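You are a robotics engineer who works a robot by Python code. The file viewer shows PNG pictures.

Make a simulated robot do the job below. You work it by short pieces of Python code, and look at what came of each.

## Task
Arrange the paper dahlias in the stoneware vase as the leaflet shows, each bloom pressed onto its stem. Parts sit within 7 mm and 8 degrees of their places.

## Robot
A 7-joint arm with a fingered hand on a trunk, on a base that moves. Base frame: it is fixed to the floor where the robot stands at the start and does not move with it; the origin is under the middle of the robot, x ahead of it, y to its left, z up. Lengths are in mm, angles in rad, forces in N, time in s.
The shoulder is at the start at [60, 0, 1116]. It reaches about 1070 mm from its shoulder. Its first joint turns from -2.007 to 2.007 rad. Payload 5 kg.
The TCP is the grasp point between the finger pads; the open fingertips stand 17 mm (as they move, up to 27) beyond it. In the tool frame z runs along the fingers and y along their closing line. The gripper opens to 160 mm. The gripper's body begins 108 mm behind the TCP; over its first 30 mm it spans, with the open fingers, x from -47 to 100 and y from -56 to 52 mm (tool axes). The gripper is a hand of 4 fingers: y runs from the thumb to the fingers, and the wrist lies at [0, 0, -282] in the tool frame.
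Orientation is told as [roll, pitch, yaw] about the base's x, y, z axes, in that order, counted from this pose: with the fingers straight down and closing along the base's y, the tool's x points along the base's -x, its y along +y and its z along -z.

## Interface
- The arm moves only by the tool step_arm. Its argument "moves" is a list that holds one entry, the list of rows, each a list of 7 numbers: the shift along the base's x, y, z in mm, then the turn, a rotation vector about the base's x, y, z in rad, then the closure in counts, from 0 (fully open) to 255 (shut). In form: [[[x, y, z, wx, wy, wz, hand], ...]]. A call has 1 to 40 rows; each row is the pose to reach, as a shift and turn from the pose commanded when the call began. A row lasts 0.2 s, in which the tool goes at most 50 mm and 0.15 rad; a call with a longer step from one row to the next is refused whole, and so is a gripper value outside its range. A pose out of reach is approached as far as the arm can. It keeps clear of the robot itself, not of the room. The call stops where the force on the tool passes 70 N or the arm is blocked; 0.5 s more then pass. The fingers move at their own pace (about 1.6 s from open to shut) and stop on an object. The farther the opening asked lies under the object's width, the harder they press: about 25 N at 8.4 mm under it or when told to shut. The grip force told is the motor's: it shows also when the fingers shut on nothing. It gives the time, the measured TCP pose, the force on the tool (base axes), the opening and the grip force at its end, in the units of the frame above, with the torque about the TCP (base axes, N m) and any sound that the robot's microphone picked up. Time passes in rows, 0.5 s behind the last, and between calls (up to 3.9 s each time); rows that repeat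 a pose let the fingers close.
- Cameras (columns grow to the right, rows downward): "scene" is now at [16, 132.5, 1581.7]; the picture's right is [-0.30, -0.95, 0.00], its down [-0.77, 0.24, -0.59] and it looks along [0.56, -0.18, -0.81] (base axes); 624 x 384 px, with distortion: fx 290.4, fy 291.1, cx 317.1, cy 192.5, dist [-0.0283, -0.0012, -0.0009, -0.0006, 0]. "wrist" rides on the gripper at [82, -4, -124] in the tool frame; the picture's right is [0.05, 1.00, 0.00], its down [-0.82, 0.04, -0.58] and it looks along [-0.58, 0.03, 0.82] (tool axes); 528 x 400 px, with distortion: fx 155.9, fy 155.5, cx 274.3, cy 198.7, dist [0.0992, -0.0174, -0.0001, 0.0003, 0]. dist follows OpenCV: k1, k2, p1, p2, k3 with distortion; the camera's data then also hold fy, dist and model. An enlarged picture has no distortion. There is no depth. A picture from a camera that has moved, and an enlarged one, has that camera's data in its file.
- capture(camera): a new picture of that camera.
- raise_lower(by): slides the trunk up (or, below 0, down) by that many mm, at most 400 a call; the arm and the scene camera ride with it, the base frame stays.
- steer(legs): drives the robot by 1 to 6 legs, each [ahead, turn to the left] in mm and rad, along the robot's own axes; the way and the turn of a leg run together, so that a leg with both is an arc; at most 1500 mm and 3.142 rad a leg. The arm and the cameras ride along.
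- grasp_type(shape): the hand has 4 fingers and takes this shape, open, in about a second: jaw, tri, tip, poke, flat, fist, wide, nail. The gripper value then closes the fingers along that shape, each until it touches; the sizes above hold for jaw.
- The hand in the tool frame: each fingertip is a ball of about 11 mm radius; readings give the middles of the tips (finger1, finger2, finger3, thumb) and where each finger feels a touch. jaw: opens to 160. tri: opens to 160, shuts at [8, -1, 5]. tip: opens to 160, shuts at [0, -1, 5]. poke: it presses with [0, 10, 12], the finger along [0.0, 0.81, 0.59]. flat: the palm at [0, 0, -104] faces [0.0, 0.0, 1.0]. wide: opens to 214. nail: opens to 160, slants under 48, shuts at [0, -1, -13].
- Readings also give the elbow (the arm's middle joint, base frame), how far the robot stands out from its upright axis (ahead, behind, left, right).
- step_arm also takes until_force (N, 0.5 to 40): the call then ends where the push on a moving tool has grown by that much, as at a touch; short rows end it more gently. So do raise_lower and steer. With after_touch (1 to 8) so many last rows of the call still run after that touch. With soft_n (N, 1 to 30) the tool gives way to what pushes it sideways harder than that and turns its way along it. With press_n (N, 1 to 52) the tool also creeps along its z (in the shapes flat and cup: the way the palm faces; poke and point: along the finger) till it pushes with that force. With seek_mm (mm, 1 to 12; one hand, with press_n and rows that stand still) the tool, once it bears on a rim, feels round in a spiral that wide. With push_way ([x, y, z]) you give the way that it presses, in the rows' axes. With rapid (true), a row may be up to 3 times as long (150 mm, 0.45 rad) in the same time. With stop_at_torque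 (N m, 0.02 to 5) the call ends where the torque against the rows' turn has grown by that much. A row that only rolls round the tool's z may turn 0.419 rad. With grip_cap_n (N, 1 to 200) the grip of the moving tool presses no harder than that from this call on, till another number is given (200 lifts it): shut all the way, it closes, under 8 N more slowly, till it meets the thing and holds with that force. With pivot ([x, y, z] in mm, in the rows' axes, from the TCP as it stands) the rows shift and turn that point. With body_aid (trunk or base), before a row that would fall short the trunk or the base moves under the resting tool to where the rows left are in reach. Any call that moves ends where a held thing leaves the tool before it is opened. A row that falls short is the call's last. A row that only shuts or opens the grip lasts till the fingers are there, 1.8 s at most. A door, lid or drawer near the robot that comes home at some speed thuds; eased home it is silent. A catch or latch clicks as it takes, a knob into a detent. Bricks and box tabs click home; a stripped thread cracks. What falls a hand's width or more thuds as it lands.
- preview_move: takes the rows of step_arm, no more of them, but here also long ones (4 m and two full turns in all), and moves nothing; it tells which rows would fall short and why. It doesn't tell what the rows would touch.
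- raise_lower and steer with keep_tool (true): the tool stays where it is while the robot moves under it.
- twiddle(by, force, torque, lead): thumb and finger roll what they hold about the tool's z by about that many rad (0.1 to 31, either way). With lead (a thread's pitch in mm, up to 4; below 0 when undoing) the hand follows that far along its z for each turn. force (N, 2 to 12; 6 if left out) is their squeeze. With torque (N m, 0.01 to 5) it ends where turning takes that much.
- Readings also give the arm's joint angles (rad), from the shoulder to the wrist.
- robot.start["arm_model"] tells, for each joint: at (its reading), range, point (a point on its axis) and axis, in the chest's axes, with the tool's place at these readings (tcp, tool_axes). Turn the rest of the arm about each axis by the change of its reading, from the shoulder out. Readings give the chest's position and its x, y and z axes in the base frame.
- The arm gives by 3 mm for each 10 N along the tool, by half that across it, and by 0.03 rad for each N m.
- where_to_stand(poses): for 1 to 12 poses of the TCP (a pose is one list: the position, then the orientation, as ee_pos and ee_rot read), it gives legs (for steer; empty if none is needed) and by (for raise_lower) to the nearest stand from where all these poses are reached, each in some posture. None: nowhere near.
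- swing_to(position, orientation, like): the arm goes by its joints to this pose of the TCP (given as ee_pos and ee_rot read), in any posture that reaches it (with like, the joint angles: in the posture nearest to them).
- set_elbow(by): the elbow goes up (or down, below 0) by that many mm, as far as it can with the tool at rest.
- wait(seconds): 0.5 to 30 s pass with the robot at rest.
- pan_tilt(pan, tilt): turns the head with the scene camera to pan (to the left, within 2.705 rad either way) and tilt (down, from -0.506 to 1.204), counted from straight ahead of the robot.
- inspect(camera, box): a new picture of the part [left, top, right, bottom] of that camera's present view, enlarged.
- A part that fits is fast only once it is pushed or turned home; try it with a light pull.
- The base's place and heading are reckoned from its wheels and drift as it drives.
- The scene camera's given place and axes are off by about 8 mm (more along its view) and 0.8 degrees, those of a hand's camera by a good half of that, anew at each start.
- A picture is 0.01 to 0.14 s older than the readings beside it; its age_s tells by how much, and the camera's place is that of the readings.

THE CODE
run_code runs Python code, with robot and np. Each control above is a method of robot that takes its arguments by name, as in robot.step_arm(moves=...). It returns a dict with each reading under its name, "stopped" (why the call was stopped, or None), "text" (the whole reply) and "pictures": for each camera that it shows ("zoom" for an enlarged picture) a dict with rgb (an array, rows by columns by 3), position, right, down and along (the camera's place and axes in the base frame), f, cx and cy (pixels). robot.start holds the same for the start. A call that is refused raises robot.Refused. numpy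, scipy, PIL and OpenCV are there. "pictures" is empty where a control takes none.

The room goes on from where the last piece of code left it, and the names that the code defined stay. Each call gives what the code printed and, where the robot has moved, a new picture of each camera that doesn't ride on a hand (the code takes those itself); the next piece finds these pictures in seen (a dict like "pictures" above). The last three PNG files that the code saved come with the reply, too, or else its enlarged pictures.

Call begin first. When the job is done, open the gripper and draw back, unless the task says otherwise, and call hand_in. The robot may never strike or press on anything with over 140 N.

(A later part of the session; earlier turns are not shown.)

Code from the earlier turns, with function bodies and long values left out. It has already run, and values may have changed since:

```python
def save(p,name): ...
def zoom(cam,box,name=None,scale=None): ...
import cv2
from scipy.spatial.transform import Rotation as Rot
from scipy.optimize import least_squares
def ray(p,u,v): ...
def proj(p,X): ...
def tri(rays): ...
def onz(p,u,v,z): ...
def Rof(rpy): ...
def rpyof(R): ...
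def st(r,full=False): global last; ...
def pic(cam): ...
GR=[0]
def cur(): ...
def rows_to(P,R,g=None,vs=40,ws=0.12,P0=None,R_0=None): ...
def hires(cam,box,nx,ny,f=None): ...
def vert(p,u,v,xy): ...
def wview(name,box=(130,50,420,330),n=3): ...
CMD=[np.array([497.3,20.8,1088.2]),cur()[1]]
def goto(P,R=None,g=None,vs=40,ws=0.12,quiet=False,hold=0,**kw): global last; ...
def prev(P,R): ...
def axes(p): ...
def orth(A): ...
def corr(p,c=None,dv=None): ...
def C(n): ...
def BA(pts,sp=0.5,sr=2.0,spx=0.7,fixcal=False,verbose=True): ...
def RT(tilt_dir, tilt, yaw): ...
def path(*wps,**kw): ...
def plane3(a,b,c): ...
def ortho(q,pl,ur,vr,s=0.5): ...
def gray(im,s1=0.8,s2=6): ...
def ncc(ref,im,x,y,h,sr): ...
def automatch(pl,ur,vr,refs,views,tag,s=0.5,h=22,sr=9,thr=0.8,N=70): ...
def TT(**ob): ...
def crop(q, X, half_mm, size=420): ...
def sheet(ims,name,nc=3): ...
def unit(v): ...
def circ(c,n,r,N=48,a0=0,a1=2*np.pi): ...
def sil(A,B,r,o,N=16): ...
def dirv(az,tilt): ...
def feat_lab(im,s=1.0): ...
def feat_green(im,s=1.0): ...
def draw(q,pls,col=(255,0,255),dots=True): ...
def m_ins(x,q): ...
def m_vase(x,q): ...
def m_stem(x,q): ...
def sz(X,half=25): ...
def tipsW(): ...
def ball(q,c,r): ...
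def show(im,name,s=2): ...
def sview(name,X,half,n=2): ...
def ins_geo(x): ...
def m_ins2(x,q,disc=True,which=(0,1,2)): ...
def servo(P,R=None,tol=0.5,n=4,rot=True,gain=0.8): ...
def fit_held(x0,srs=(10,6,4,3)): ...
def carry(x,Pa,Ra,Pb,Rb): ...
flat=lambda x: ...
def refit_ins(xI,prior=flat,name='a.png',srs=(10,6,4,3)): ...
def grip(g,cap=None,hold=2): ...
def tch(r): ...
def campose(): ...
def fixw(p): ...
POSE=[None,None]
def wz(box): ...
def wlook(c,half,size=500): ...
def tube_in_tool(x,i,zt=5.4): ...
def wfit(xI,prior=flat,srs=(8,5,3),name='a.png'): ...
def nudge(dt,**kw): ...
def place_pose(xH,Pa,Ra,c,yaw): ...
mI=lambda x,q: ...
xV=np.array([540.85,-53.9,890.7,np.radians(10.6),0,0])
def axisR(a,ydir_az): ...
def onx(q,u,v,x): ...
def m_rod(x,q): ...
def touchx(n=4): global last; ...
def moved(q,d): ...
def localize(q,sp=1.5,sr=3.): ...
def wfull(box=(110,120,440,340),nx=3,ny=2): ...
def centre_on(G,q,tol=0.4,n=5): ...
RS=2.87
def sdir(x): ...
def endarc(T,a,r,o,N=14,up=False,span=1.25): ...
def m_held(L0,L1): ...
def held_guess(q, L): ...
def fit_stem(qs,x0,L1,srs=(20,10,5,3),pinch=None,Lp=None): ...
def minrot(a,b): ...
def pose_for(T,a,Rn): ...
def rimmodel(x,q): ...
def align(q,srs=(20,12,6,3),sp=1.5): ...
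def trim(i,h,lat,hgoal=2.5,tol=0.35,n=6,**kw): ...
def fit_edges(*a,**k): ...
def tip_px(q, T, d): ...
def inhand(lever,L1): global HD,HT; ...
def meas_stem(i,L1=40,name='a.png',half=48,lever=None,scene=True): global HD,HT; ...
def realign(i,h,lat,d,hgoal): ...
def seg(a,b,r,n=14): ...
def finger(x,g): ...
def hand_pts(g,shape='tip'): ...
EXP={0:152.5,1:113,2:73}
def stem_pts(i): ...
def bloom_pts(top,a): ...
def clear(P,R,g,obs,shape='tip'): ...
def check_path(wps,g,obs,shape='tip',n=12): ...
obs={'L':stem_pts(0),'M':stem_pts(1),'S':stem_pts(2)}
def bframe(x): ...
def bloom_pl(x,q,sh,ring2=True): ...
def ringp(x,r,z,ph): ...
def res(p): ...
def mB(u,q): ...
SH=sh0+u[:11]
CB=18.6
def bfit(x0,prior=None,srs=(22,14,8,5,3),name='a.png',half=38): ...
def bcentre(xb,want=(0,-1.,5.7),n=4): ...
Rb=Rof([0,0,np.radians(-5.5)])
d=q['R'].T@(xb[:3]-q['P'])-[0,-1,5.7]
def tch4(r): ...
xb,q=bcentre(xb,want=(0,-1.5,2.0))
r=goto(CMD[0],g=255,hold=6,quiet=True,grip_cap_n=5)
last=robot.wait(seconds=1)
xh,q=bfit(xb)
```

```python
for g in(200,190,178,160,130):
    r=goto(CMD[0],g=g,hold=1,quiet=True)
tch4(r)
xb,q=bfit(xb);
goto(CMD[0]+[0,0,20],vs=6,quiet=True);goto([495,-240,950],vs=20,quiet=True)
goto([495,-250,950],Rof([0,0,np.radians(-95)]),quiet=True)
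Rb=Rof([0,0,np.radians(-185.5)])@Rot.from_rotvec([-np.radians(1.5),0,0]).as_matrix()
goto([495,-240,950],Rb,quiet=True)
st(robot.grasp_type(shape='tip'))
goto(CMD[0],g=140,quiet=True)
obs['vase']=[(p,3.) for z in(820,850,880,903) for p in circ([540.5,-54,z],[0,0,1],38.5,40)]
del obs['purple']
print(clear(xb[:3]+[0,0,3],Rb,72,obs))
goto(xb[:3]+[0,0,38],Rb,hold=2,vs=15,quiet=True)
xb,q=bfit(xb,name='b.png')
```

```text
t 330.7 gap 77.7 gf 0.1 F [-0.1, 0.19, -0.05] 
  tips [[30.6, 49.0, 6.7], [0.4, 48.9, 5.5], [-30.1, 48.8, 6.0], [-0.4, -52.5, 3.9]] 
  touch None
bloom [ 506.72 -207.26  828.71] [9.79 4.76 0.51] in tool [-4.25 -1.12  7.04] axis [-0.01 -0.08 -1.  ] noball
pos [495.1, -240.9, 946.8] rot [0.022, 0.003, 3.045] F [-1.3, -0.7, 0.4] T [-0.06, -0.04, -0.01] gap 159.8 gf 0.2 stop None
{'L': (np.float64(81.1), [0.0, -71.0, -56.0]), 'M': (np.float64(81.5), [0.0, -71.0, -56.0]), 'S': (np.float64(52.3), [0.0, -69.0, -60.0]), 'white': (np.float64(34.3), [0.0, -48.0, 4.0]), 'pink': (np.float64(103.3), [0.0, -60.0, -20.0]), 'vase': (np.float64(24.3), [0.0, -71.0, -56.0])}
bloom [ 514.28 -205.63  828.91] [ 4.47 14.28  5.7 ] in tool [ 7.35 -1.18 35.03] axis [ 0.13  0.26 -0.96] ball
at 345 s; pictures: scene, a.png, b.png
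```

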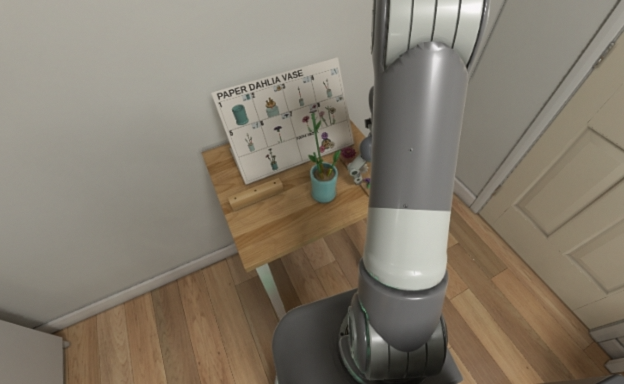

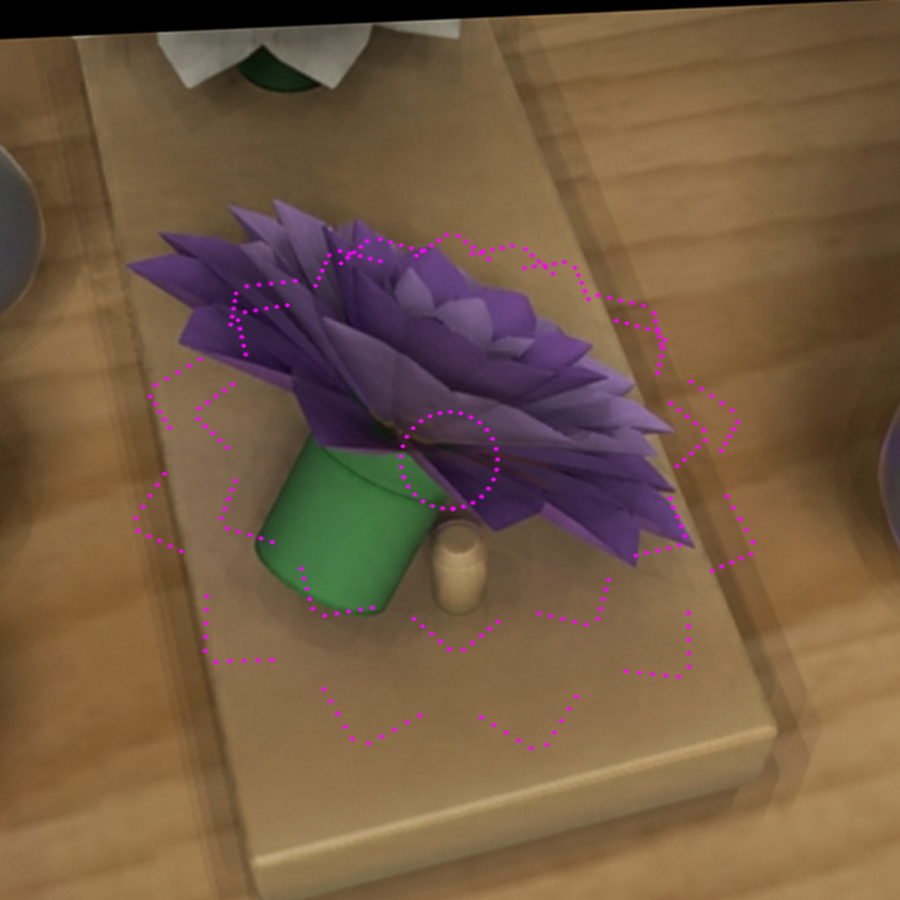

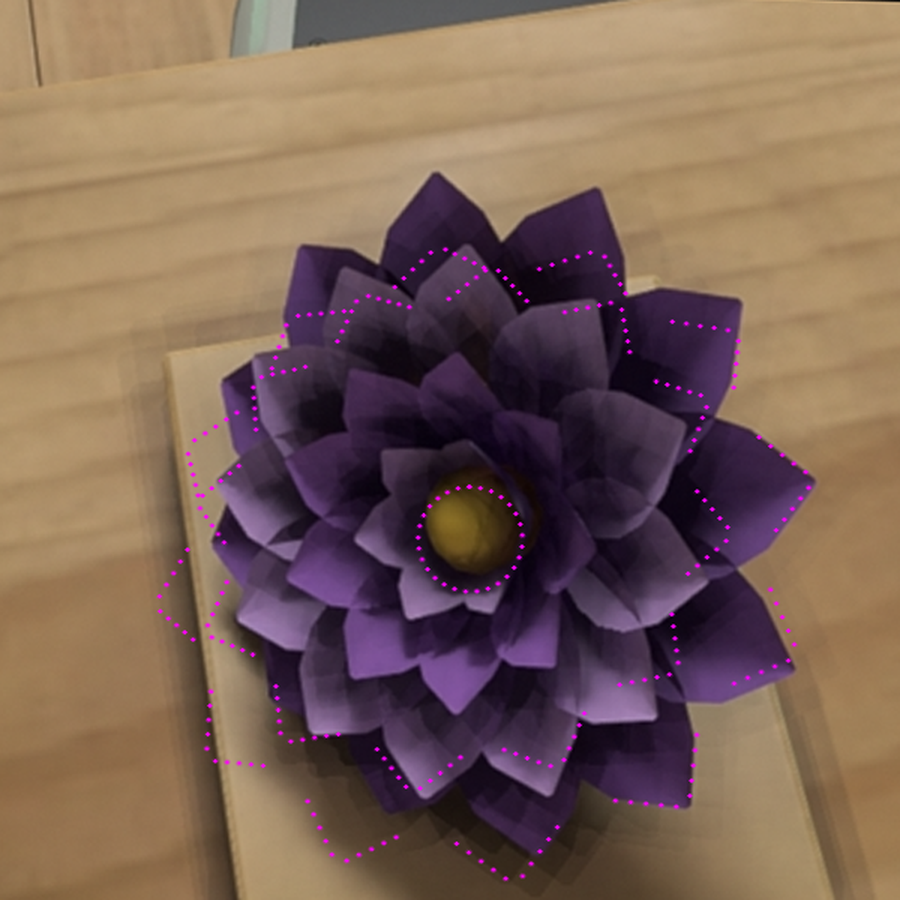

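```python
def pnp(q,t1,t2,b,c0,sc=1.5):
    best=None;t1=np.array(t1)/sc;t2=np.array(t2)/sc;b=np.array(b)/sc
    def res(x):
        o=[]
        for t,M in((t1,ringp(x,28.44,0,0)),(t2,ringp(x,22.46,6.71,np.pi/12))):
            uv=proj(q,M);D=t[:,None]-uv[None];k=np.linalg.norm(D,axis=2).argmin(1);o.append(D[np.arange(len(t)),k].ravel())
        o.append(proj(q,x[:3]+bframe(x)[:,2]*3.2)[0]-b);return np.concatenate(o)
    for az in np.arange(0,6.28,0.785):
        for yw in(0,0.17,0.35):
            so=least_squares(res,np.r_[c0,yw,0.7*np.cos(az),0.7*np.sin(az)])
            if best is None or so.cost<best.cost:best=so
    print('rms',np.sqrt(2*best.cost/len(best.fun)));return best.x
x=pnp(q,[(436,173),(598,188),(741,300),(815,482),(795,670),(692,808),(540,855),(392,812),(212,542),(222,383),(302,246)],[(468,245),(596,302),(686,422),(708,578),(656,720),(553,795),(425,797),(310,733),(237,622),(219,485),(256,355),(343,268)],(466,525),[512,-205,830])
xb=fit_edges([q],lambda x,q:bloom_pl(x,q,SH),x,srs=(6,4,3));n=bframe(xb)[:,2]
print(xb[:3],np.degrees(xb[3:]),'axis',n,'tilt',np.degrees(np.arccos(n[2])),'az',np.degrees(np.arctan2(n[1],n[0])))
T1=ringp(xb,28.44,0,0);print(T1);print('calyx low',circ(xb[:3]-CB*n,n,6.9)[:,2].min())
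show(draw(q,bloom_pl(xb,q,SH)),'a.png',1.5)
```

```text
rms 1.070799706603632
[ 513.87 -204.59  833.39] [-30.95  32.25  30.98] axis [ 0.49 -0.51  0.71] tilt 44.71808399498242 az -46.14979569145224
[[ 532.75 -213.49  814.07]
 [ 538.28 -200.88  819.28]
 [ 537.27 -189.26  828.27]
 [ 529.99 -181.76  838.63]
 [ 518.39 -180.36  847.58]
 [ 505.57 -185.47  852.73]
 [ 494.98 -195.69  852.7 ]
 [ 489.45 -208.3   847.49]
 [ 490.46 -219.91  838.5 ]
 [ 497.74 -227.42  828.14]
 [ 509.35 -228.81  819.19]
 [ 522.16 -223.71  814.04]]
calyx low 815.3167010862354
at 345 s; pictures: a.png
```

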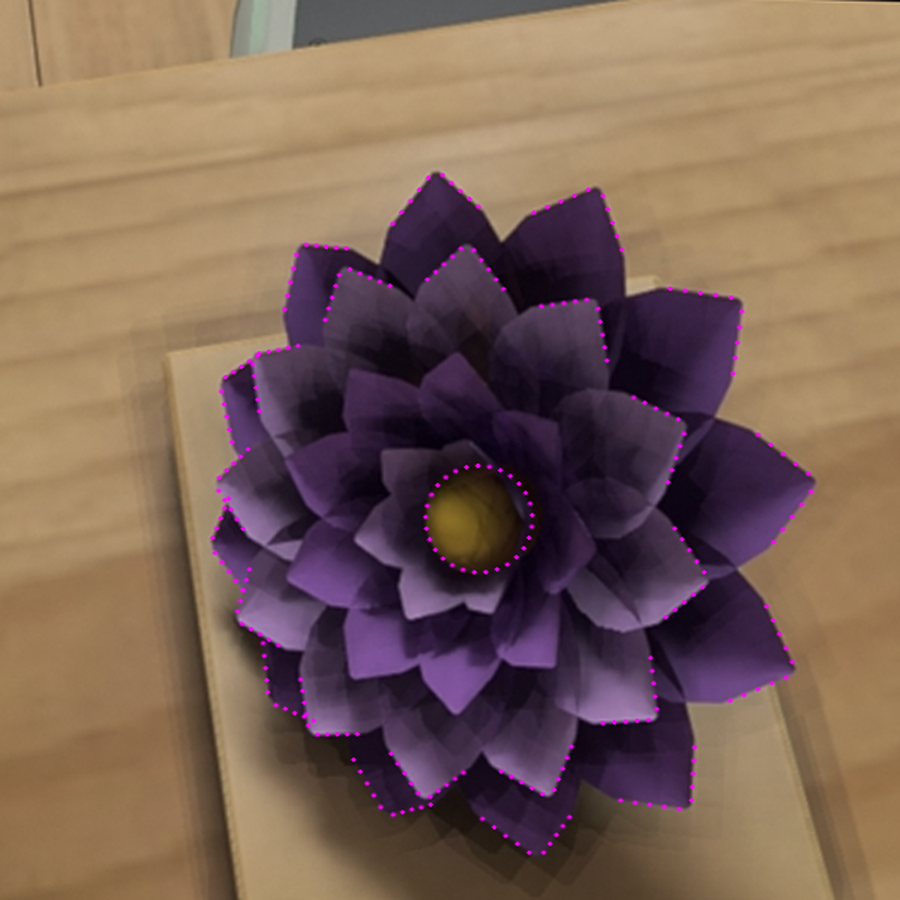

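```python
n=bframe(xb)[:,2];u=unit(np.cross([0,0,1],n));w=np.cross(n,u);w*=np.sign(w[2]);print(u,w)
MID=np.array([0,-0.3,5.2]);RX=Rot.from_rotvec([-np.radians(1.5),0,0]).as_matrix()
def grasp_pose(xb,alpha,shift,pitch):
    n=bframe(xb)[:,2];u=unit(np.cross([0,0,1],n));w=np.cross(n,u);w*=np.sign(w[2])
    c=-(np.cos(alpha)*u+np.sin(alpha)*w);up=np.cos(pitch)*np.array([0,0,1.])+np.sin(pitch)*unit([n[0],n[1],0])
    z=-unit(up-c*(up@c));R=np.stack([np.cross(c,z),c,z],1)@RX
    G=xb[:3]-2.4*n+shift*w;return G-R@MID,R
def head_pts(c,a,ph=np.radians(9.5)):
    x=np.r_[c,ph,0,0];return [(p,0.5) for p in circ(c-[0,0,1.],a,28.2,60)]+[(p,0.5) for p in circ(c+[0,0,6.7],a,22.5,40)]
obs['white']=head_pts(np.array([579.6,-195.2,835.2]),[0,0,1]);obs['pink']=head_pts(np.array([656.6,-182.4,835.2]),[0,0,1])
for al,sh_,pi_ in[(0,0,0),(7,2,10),(7,2,18),(5,3,15),(10,0,10)]:
    P,R=grasp_pose(xb,np.radians(al),sh_,np.radians(pi_));X,r=hand_pts(64);W=P+X@R.T
    th=P+R@[0,-44,4.2];wc=np.array([579.6,-195.2,834])
    print(al,sh_,pi_,'lowest',(W[:,2]-r).min().round(1),{k:float(v[0]) for k,v in clear(P,R,64,obs).items()},'thumb',th,np.hypot(np.linalg.norm((th-wc)[:2])-28.2,th[2]-834)-12,'rel pitch',np.degrees(np.arccos(-R[:,2]@n)).round())
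```

```text
[ 0.72  0.69 -0.  ] [-0.49  0.51  0.7 ]
0 0 0 lowest 818.7 {'L': 86.6, 'M': 96.6, 'S': 41.8, 'white': -0.3, 'pink': 63.3, 'vase': 43.0} thumb [ 544.22 -173.09  831.54] 1.7440104210179719 rel pitch 45.0
7 2 10 lowest 810.2 {'L': 90.3, 'M': 106.3, 'S': 64.3, 'white': 5.3, 'pink': 67.7, 'vase': 47.5} thumb [ 540.37 -169.53  836.69] 6.875725066635837 rel pitch 35.0
7 2 18 lowest 806.1 {'L': 96.0, 'M': 113.3, 'S': 73.2, 'white': 5.0, 'pink': 64.6, 'vase': 53.9} thumb [ 540.35 -169.52  836.7 ] 6.89554840297447 rel pitch 27.0
5 3 15 lowest 810.7 {'L': 93.8, 'M': 111.0, 'S': 66.8, 'white': 4.6, 'pink': 64.8, 'vase': 51.6} thumb [ 540.73 -169.68  836.33] 6.448855455153307 rel pitch 30.0
10 0 10 lowest 805.3 {'L': 91.0, 'M': 106.5, 'S': 69.4, 'white': 5.6, 'pink': 68.9, 'vase': 47.9} thumb [ 540.   -169.63  836.88] 7.1592095675545835 rel pitch 34.0
at 345 s; pictures: none, as the robot has not moved
```

```python
GA=(np.radians(5),3,np.radians(15))
def sync(P,R):
    # command so that the seen pose goes to (P,R)
    D=R@POSE[1].T;return CMD[0]+(P-POSE[0]),D@CMD[1]
P,R=grasp_pose(xb,*GA)
goto(CMD[0]+[0,0,25],quiet=True)
goto(P+[0,0,45],R,g=150,hold=2,quiet=True,vs=15)
xb,q=bfit(xb,srs=(16,10,6,3))
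P,R=grasp_pose(xb,*GA)
goto(*sync(P+[0,0,20],R),vs=8,hold=2,quiet=True)
xb,q=bfit(xb,srs=(16,10,6,3));P,R=grasp_pose(xb,*GA);print('to go',P-POSE[0])
r=goto(*sync(P,R),vs=3,hold=2,until_force=2);tch4(r)
xb,q=bfit(xb,srs=(16,10,6,3));P,R=grasp_pose(xb,*GA);print('to go',P-POSE[0],'along n',(P-POSE[0])@bframe(xb)[:,2])
show(wz((200,130,350,250)),'b.png',2)
```

```text
bloom [ 513.55 -206.03  833.72] [-31.11  32.16  31.06] in tool [16.31  3.67 43.68] axis [ 0.5   0.02 -0.87] ball
bloom [ 513.85 -205.75  833.63] [-30.98  32.14  31.08] in tool [ 9.48  0.95 24.97] axis [ 0.49  0.01 -0.87] ball
to go [  0.17  -0.18 -21.18]
pos [511.4, -204.2, 839.3] rot [-0.034, -0.266, 2.419] F [0.5, 0.5, -0.6] T [0.0, -0.02, 0.01] gap 65.5 gf 0.0 stop None
   err [-0.82  2.31 -2.26] mrad [ 1.23 -3.23 -5.43] q [0.267, 0.724, -0.279, 1.735, 0.014, 1.155, 1.258]
t 350.8 gap 65.5 gf 0.0 F [0.37, 0.0, 0.46] 
  tips [[29.6, 124.5, -14.1], [0.5, 42.9, 5.8], [-30.5, 121.6, -11.5], [-0.2, -45.8, 4.2]] 
  touch None
bloom [ 513.53 -205.37  833.55] [-31.04  32.06  30.99] in tool [ 2.94 -0.86  4.22] axis [ 0.49  0.03 -0.87] ball
to go [-0.02  1.09  0.6 ] along n -0.13470610219256
at 351 s; pictures: scene, a.png, b.png
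```

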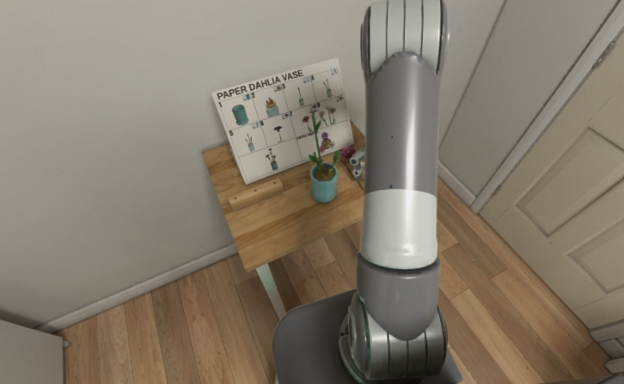

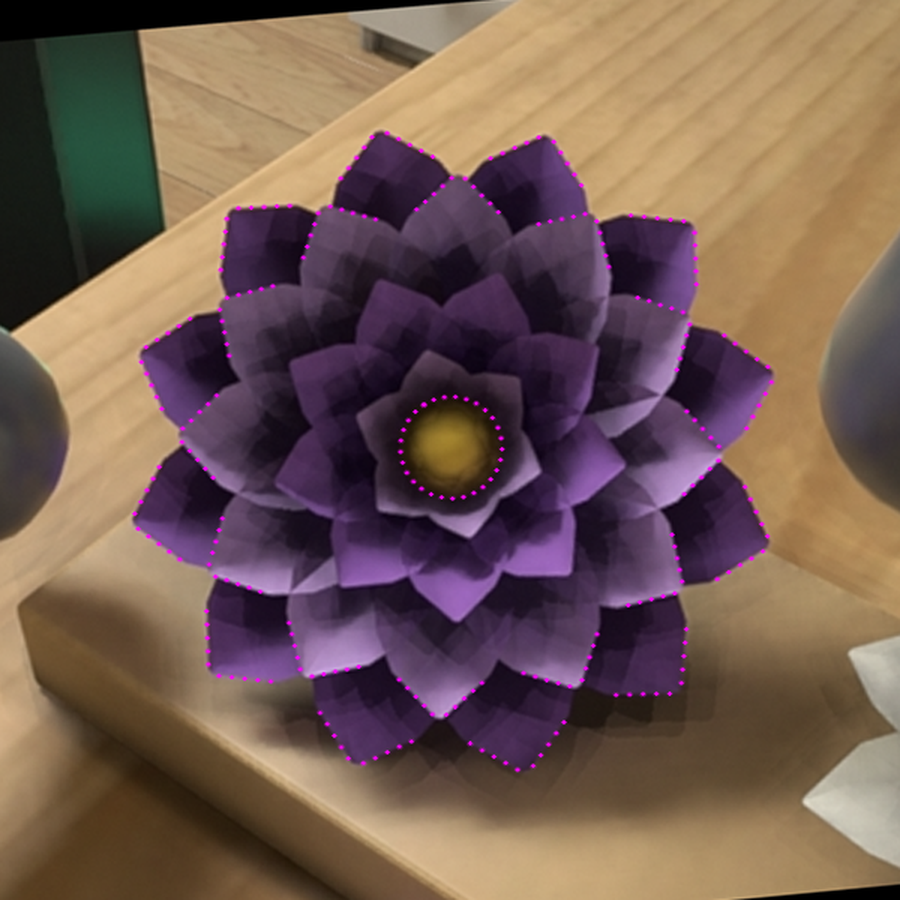

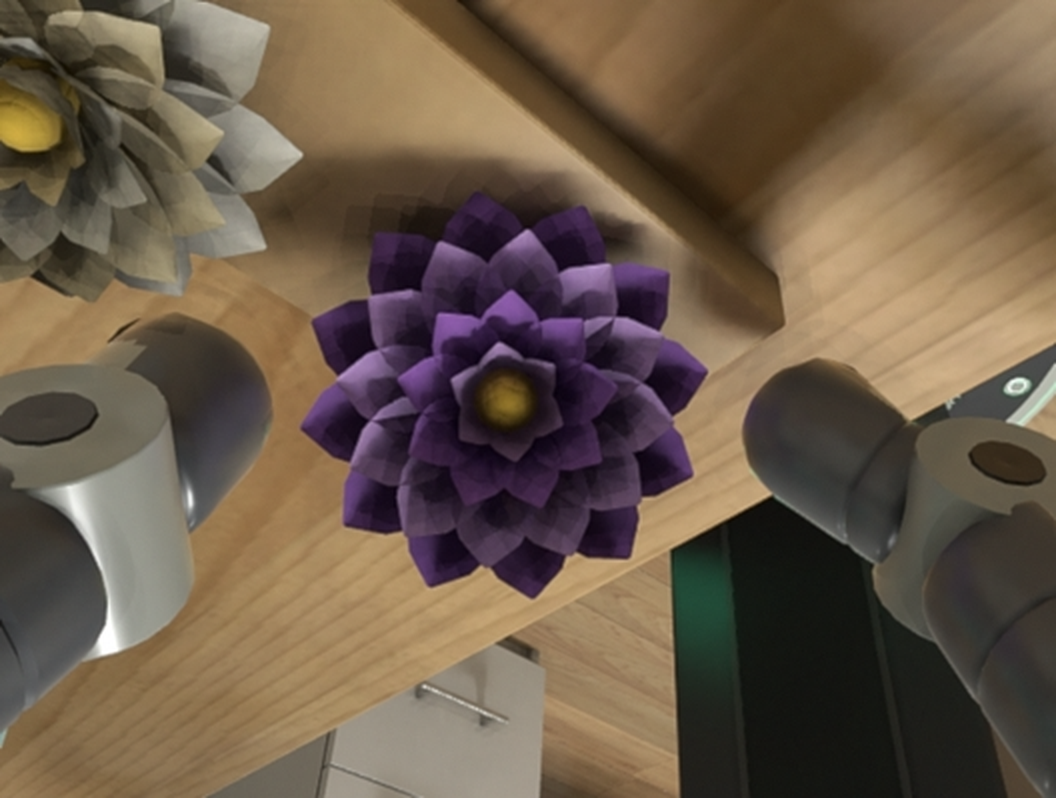

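```python
def edge_off(xh,q,N=4):
    global last
    nt=q['R'].T@bframe(xh)[:,2];T=[];F=[]
    for i in range(N):
        last=robot.wait(seconds=0.5);t=last.get('touch')
        if t and t[1] and t[3]: T.append([t[1],t[3]])
    tch(last)
    if not T: return None
    T=np.mean(T,0);c=q['R'].T@(xh[:3]-q['P']);ft=np.array(last['fingertips'])
    nom=np.array([[0,ft[1,1],6.1],[0,ft[3,1],4.1]])
    print('touch',T.round(1).tolist(),'edge above ball centres',(T-nom)@nt,'edge vs tip plane',(T-c)@nt);return (T-nom)@nt
r=goto(CMD[0],g=255,hold=6,quiet=True,grip_cap_n=4);tch(r)
last=robot.wait(seconds=1);tch(last)
xh,q=bfit(xb,srs=(16,10,6,3));edge_off(xh,q)
```

```text
t 353.0 gap 50.8 gf 4.4 F [0.05, -0.01, -0.14] tips [0.2, 36.3, 7.1] [0.1, -38.8, 4.1] touch [None, [0.3, 26.8, 7.0], None, [0.4, -27.4, 2.7]]
t 354.0 gap 50.8 gf 4.1 F [0.28, 0.18, -0.26] tips [0.2, 36.3, 7.1] [0.1, -38.8, 4.1] touch [None, [-1.0, 26.6, 6.3], None, [-0.5, -28.7, 3.1]]
bloom [ 512.88 -205.93  833.99] [-30.04  33.54  28.8 ] in tool [ 2.72 -0.03  3.83] axis [ 0.48  0.07 -0.88] ball
t 356.1 gap 50.8 gf 3.7 F [-0.13, -0.07, 0.19] tips [0.2, 36.3, 7.1] [0.1, -38.8, 4.1] touch [None, [0.1, 26.8, 6.5], None, [0.3, -28.2, 2.8]]
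touch [[0.1, 27.0, 6.8], [0.2, -28.1, 3.0]] edge above ball centres [-1.2   1.75] edge vs tip plane [-1.99 -2.44]
at 356 s; pictures: scene, a.png
```

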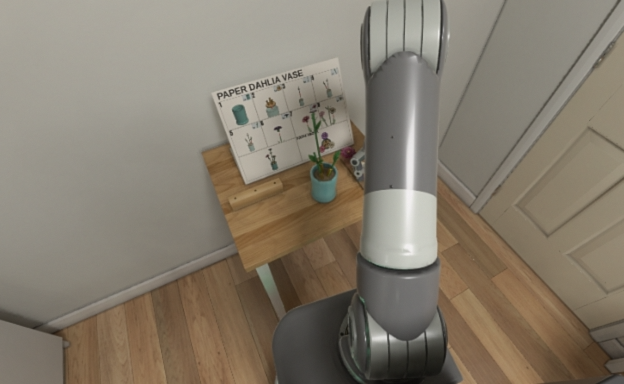

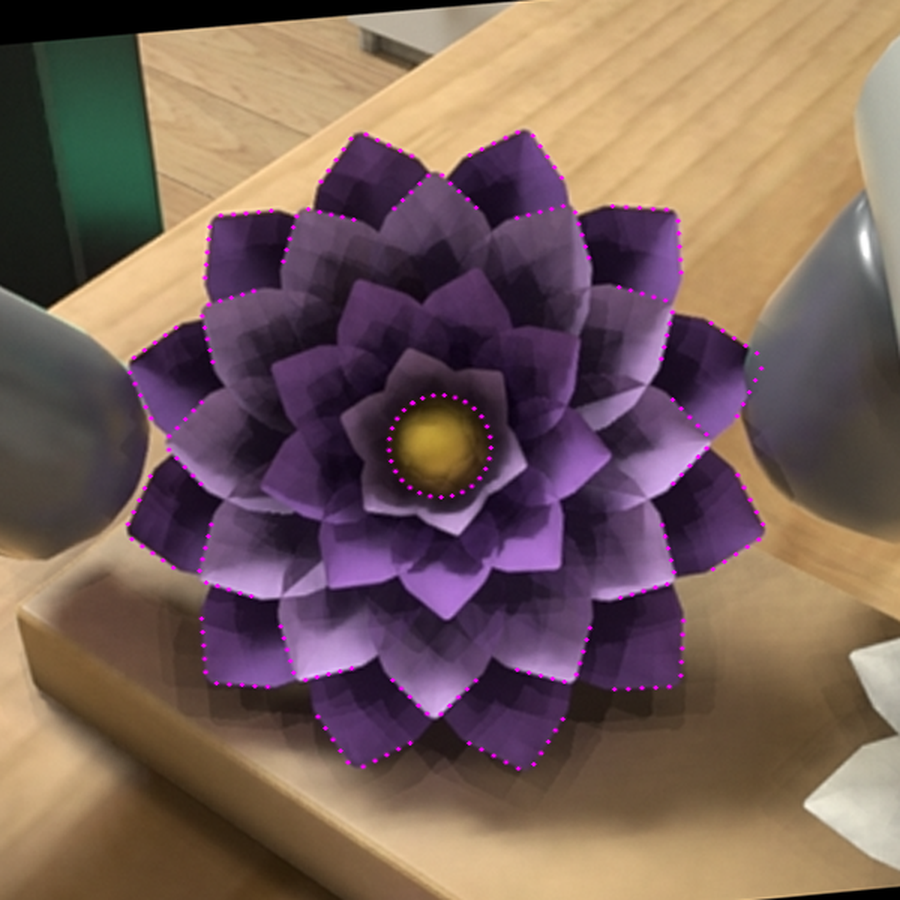

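```python
def bcarry(x,q,P,R):
    D=R@q['R'].T;c=P+D@(x[:3]-q['P']);Q2=D@bframe(x);n=Q2[:,2];w=Rot.from_matrix(minrot(np.array([0,0,1.]),n)).as_rotvec();Y=Rot.from_rotvec(w).as_matrix().T@Q2
    return np.array([*c,np.arctan2(Y[1,0],Y[0,0]),w[0],w[1]])
r=goto(CMD[0],g=255,hold=3,quiet=True,grip_cap_n=6.5);tch(r)
r=goto(CMD[0]+[0,0,8],vs=2,hold=1,quiet=True);tch(r)
xh,q=bfit(bcarry(xh,q,*cur()),srs=(18,10,6,3));edge_off(xh,q,6)
xh,q=bfit(xh,srs=(18,10,6,3))
```

```text
t 357.3 gap 51.2 gf 6.7 F [0.05, 0.13, -0.03] tips [-0.1, 35.5, 6.0] [-0.2, -37.6, 5.1] touch [None, [-0.2, 27.2, 7.8], None, [0.0, -27.5, 3.7]]
t 358.4 gap 51.2 gf 6.0 F [-0.1, -0.6, -0.5] tips [-0.1, 35.5, 6.0] [-0.2, -37.6, 5.1] touch [None, [0.0, 26.8, 6.0], None, [0.2, -27.1, 3.2]]
bloom [ 513.55 -204.93  841.87] [-30.17  33.41  29.15] in tool [ 2.66 -0.35  3.63] axis [ 0.48  0.06 -0.87] ball
t 361.5 gap 51.2 gf 6.2 F [0.01, -0.11, -0.38] tips [-0.1, 35.5, 6.0] [-0.2, -37.6, 5.1] touch [None, [0.3, 27.2, 6.7], None, [-0.3, -28.3, 3.0]]
touch [[0.1, 27.2, 6.7], [-0.0, -28.1, 3.1]] edge above ball centres [-1.03  1.43] edge vs tip plane [-2.21 -2.6 ]
bloom [ 513.54 -205.01  841.52] [-30.16  33.37  29.17] in tool [ 2.66 -0.36  3.62] axis [ 0.48  0.06 -0.87] ball
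at 361 s; pictures: scene, a.png
```

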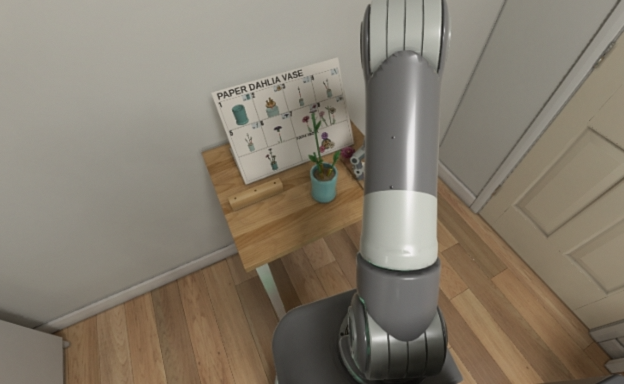

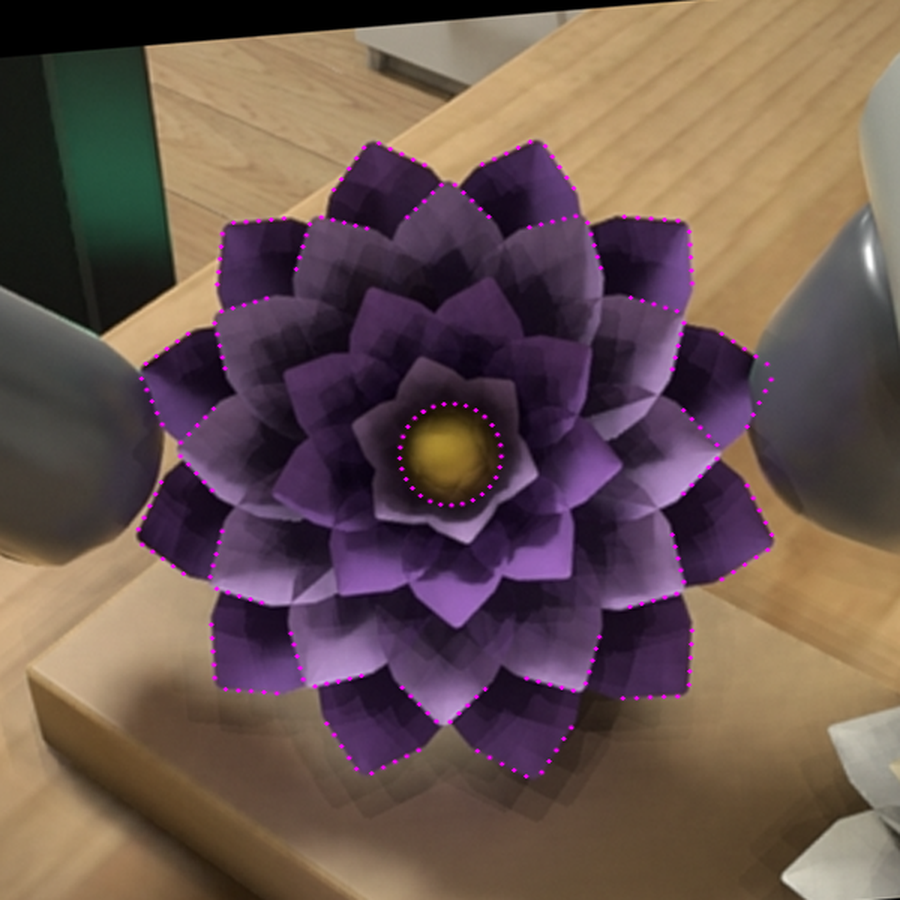

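```python
def store_inhand(x,q):
    global BC_,BQ_
    BC_=q['R'].T@(x[:3]-q['P']);BQ_=q['R'].T@bframe(x)
def inhand_x(P,R):
    return bcarry(np.r_[BC_,0,0,0]*1.0,dict(P=np.zeros(3),R=np.eye(3)),P,R) if False else _x_from(P+R@BC_,R@BQ_)
def _x_from(c,Q2):
    n=Q2[:,2];w=Rot.from_matrix(minrot(np.array([0,0,1.]),n)).as_rotvec();Y=Rot.from_rotvec(w).as_matrix().T@Q2
    return np.array([*c,np.arctan2(Y[1,0],Y[0,0]),w[0],w[1]])
def bloom_pose(mouthpt,a,az,yaw_pref):
    best=None
    for k in range(12):
        Qd=minrot(np.array([0,0,1.]),a)@Rot.from_rotvec([0,0,az+k*np.pi/6]).as_matrix();R=Qd@BQ_.T
        y=np.arctan2(R[1,1],R[0,1])-np.pi/2;e=abs((y-yaw_pref+np.pi)%(2*np.pi)-np.pi)
        if best is None or e<best[0]:best=(e,R)
    R=best[1];return mouthpt+CB*a-R@BC_,R
store_inhand(xh,q)
mouth,ax=ins_geo(xV)[0][0];top=mouth+EXP[0]*ax;print(top)
Pt,Rt=bloom_pose(top+15*ax,ax,xV[3],np.radians(-160));print(Pt,np.degrees(rpyof(Rt)))
obs2={k:obs[k] for k in('L','M','S','vase')}
wps=[(CMD[0]+[0,0,60],CMD[1]),([540,-205,1060],Rt),(Pt+[5,-85,10],Rt)]
check_path(wps,52,obs2);print(clear(Pt-28*ax,Rt,70,obs2))
for w_ in wps:
    r=goto(*w_,vs=18,ws=0.08,quiet=True,hold=1);tch(r)
    if r['stopped']:break
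def wloc(box=(90,20,450,300),nx=3,ny=2):
    return localize(wfull(box,nx,ny))
qf=wloc();show(qf,'b.png',1)
xh,q=bfit(inhand_x(*cur()),srs=(18,10,6,3));store_inhand(xh,q)
```

```text
[ 599.82  -42.86 1070.55]
[ 605.57  -43.27 1105.83] [  -1.09   14.44 -151.79]
 leg to [ 512. -207.  910.] {'L': 95.8, 'M': 112.8, 'S': 52.3, 'vase': 56.2}
 leg to [ 540 -205 1060] {'L': 76.7, 'M': 98.1, 'S': 45.4, 'vase': 66.8}
 leg to [ 611. -128. 1116.] {'L': 50.8, 'M': 119.1, 'S': 83.0, 'vase': 157.4}
{'L': (np.float64(18.5), [0.0, -47.0, 4.0]), 'M': (np.float64(63.6), [0.0, -47.0, 4.0]), 'S': (np.float64(107.7), [0.0, 45.0, 6.0]), 'vase': (np.float64(158.5), [0.0, -47.0, 4.0])}
t 362.8 gap 51.2 gf 6.5 F [-0.2, -0.7, 0.6] tips [-0.1, 35.5, 6.0] [-0.2, -37.6, 5.1] touch [None, [0.7, 26.8, 7.0], None, [0.1, -28.5, 3.1]]
t 366.5 gap 51.2 gf 6.2 F [0.2, 0.0, -0.4] tips [-0.1, 35.5, 6.0] [-0.2, -37.6, 5.1] touch [None, [0.4, 27.0, 6.7], None, [0.3, -28.2, 2.8]]
t 368.5 gap 51.2 gf 6.2 F [-0.4, -0.6, 0.5] tips [-0.1, 35.5, 6.0] [-0.2, -37.6, 5.1] touch [None, [-0.6, 27.3, 7.0], None, [-0.7, -27.8, 2.3]]
localize n 79 d [-0.44  0.49  0.24 -1.47 -0.65 -0.93] sd [0.14 0.13 0.09] res 0.21
bloom [ 614.76 -124.01 1110.04] [40.5  -2.46 15.12] in tool [ 2.64 -0.3   3.69] axis [ 0.48  0.06 -0.87] ball
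at 368 s; pictures: scene, b.png, a.png
```

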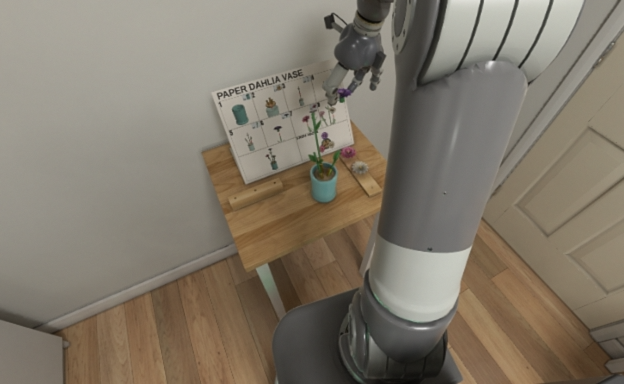

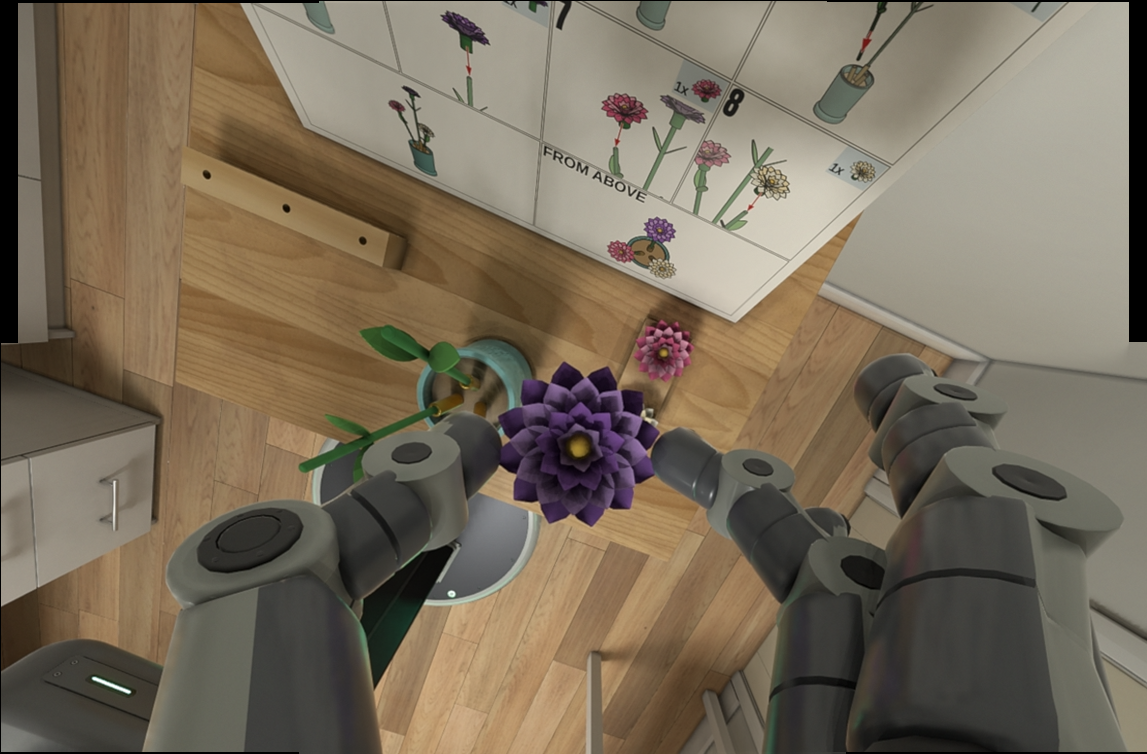

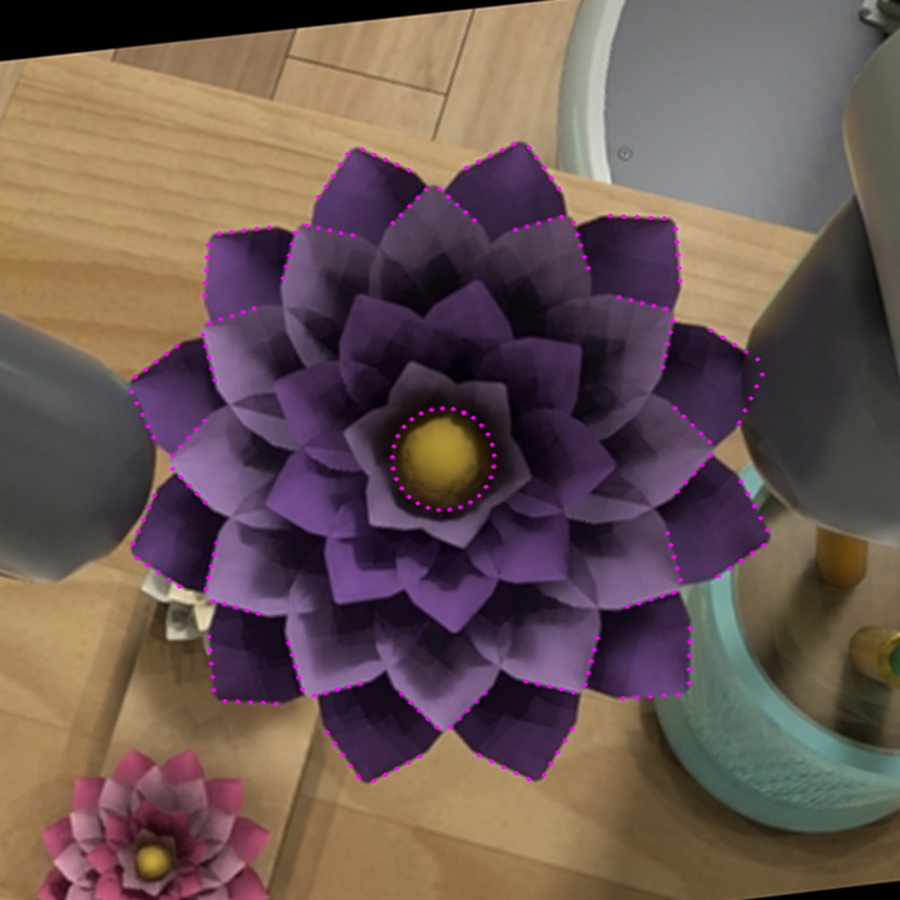

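```python
def sloc(box=(205,55,365,190)):
    s=corr(hires('scene',list(box),2,2));return localize(s,sp=1.5,sr=1.5)
def slook(c,half,size,sl,zh=14):
    q=sz(c,zh);q=dict(q)
    q.update({k:sl[k] for k in('position','right','down','along')});return crop(q,np.array(c,float),half,size)
def wlookl(c,half,size,qf):
    o=wlook(c,half,size);D=qf['R']@o['R'].T;r=dict(o)
    r.update(position=qf['P']+D@(o['position']-o['P']),right=D@o['right'],down=D@o['down'],along=D@o['along'],P=qf['P'],R=qf['R']);return r
tops0=[ins_geo(xV)[0][i][0]+EXP[i]*ins_geo(xV)[0][i][1] for i in range(3)]
TV={0:[],1:[],2:[]}
TV[0].append(wlookl(tops0[0]-[0,0,6],16,500,qf));TV[1].append(wlookl(tops0[1]-[0,0,6],16,500,qf))
sl=sloc()
for i in range(3):TV[i].append(slook(tops0[i]-[0,0,6],16,500,sl,10))
P2=Pt+[-52,-28,22];check_path([(Pt+[-20,-70,25],Rt),(P2,Rt)],52,obs2)
goto(Pt+[-20,-70,25],Rt,vs=15,quiet=True);r=goto(P2,Rt,vs=15,hold=2,quiet=True);tch(r)
qf=wloc();TV[0].append(wlookl(tops0[0]-[0,0,6],16,500,qf))
sheet([draw(q,[circ(tops0[0],ax,2,20)]) for q in TV[0]],'a.png',3)
```

```text
localize n 135 d [-0.29  0.35  0.21 -0.1   0.18 -0.21] sd [0.73 0.9  0.72] res 0.07
 leg to [ 586. -113. 1131.] {'L': 50.8, 'M': 113.0, 'S': 119.7, 'vase': 195.5}
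 leg to [ 554.  -71. 1128.] {'L': 57.6, 'M': 82.6, 'S': 121.5, 'vase': 205.2}
t 370.8 gap 50.9 gf 6.3 F [-0.03, 0.43, -0.02] tips [-0.1, 35.5, 6.0] [-0.2, -37.6, 5.1] touch [None, [-0.4, 27.0, 7.8], None, [-0.2, -28.7, 2.4]]
localize n 75 d [-0.14  0.7  -0.15 -0.44 -1.52 -1.63] sd [0.18 0.19 0.1 ] res 0.18
at 371 s; pictures: scene, a.png
```

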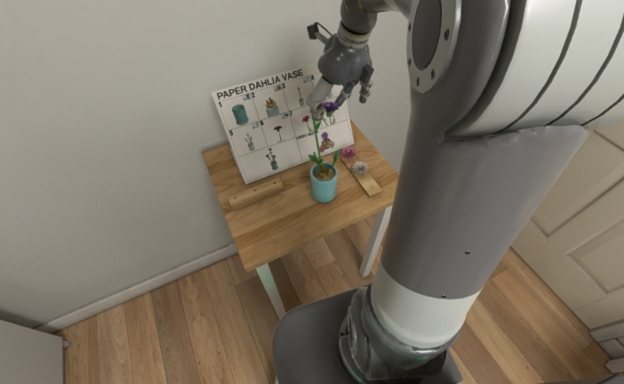

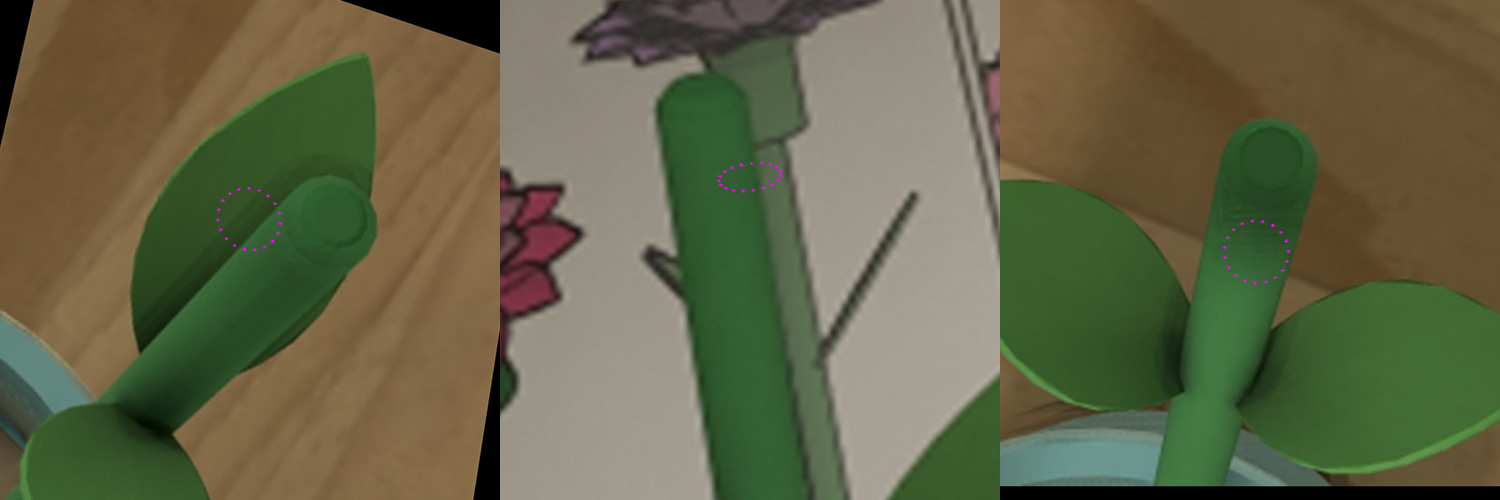

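```python
X,e=tri([ray(TV[0][0],335,214),ray(TV[0][2],270.5,156)]);print(X,e,proj(TV[0][1],X))
X3,e=tri([ray(TV[0][0],335,214),ray(TV[0][2],270.5,156),ray(TV[0][1],202,86)]);print(X3,e)
STOP={0:X3}
base=mouth-16*ax;SAX={0:unit(STOP[0]-base)};a0=SAX[0];print(a0,np.degrees(np.arccos(a0[2])),np.degrees(np.arctan2(a0[1],a0[0])),'len',np.linalg.norm(STOP[0]-mouth))
def topmodel(T,a,q): return [circ(T,a,2.0,20)]+sil(T-2*a,T-18*a,RS,q['position'],12)
sheet([draw(q,topmodel(STOP[0],a0,q)) for q in TV[0]],'b.png',3)
xh,q=bfit(inhand_x(*cur()),srs=(18,10,6,3),name=None);store_inhand(xh,q)
Pt,Rt=bloom_pose(STOP[0]+10*a0,a0,xV[3],np.radians(-160));print(Pt)
POSE[:]=qf['P'],qf['R'];Pc,Rc=sync(Pt,Rt)
goto(Pc+12*a0,Rc,vs=12,quiet=True);r=goto(Pc,Rc,vs=5,hold=2,quiet=True);tch(r)
def calyx(x,q):
    n=bframe(x)[:,2];m=x[:3]-CB*n;return sil(m+0.8*n,m+8*n,6.9,q['position'],8)+[endarc(m,n,6.9,q['position'],20)]
def meas_bloom(i,name='a.png',box=(90,20,450,300),zh=10,sbox=None):
    qf=wloc(box)
    xh,q=bfit(inhand_x(*cur()),srs=(18,10,6,3),name=None);store_inhand(xh,q)
    POSE[:]=qf['P'],qf['R'];x=inhand_x(*POSE);n=bframe(x)[:,2];m=x[:3]-CB*n;a=SAX[i]
    e=m-STOP[i];h=e@a;lat=e-h*a;print('h %.2f lat'%h,lat,'|%.2f|'%np.linalg.norm(lat),'angle',np.degrees(np.cross(a,n)))
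    if name:
        sl=sloc() if sbox is None else sloc(sbox)
        s=slook(STOP[i]+a*max(2,h/2+3),20,600,sl,zh)
        sheet([s,draw(s,calyx(x,s)+topmodel(STOP[i],a,s)+bloom_pl(x,s,SH,False)[:-1])],name,2)
    return h,lat,n
h,lat,n=meas_bloom(0)
```

```text
[ 605.07  -40.81 1075.4 ] [0.07182278561644523, 0.0718227856165077] [[195.45  73.4 ]]
[ 604.91  -40.83 1074.67] [0.23455007725096394, 0.268507080217178, 0.3743420297001034]
[0.28 0.06 0.96] 16.458480478289147 11.836100154719933 len 157.93220046489236
bloom [ 557.07  -68.28 1122.27] [40.48 -2.39 15.06] in tool [ 2.69 -0.31  3.64] axis [ 0.48  0.07 -0.87] ball
[ 609.97  -41.13 1105.02]
t 373.6 gap 50.9 gf 6.3 F [-0.1, 0.23, 0.13] tips [-0.1, 35.5, 6.0] [-0.2, -37.6, 5.1] touch [None, [0.3, 26.7, 7.2], None, [0.2, -28.3, 2.9]]
localize n 96 d [ 0.37 -0.04  0.16 -2.41 -0.03 -1.26] sd [0.09 0.1  0.06] res 0.28
bloom [ 613.05  -39.84 1103.76] [40.94 -3.22 16.23] in tool [ 2.66 -0.3   3.68] axis [ 0.48  0.07 -0.87] ball
h 11.87 lat [ 0.03 -0.82  0.04] |0.82| angle [ 0.04  0.13 -0.02]
localize n 124 d [-0.3   0.28  0.29 -0.03  0.07 -0.28] sd [0.77 0.89 0.73] res 0.06
at 374 s; pictures: scene, b.png, a.png
```

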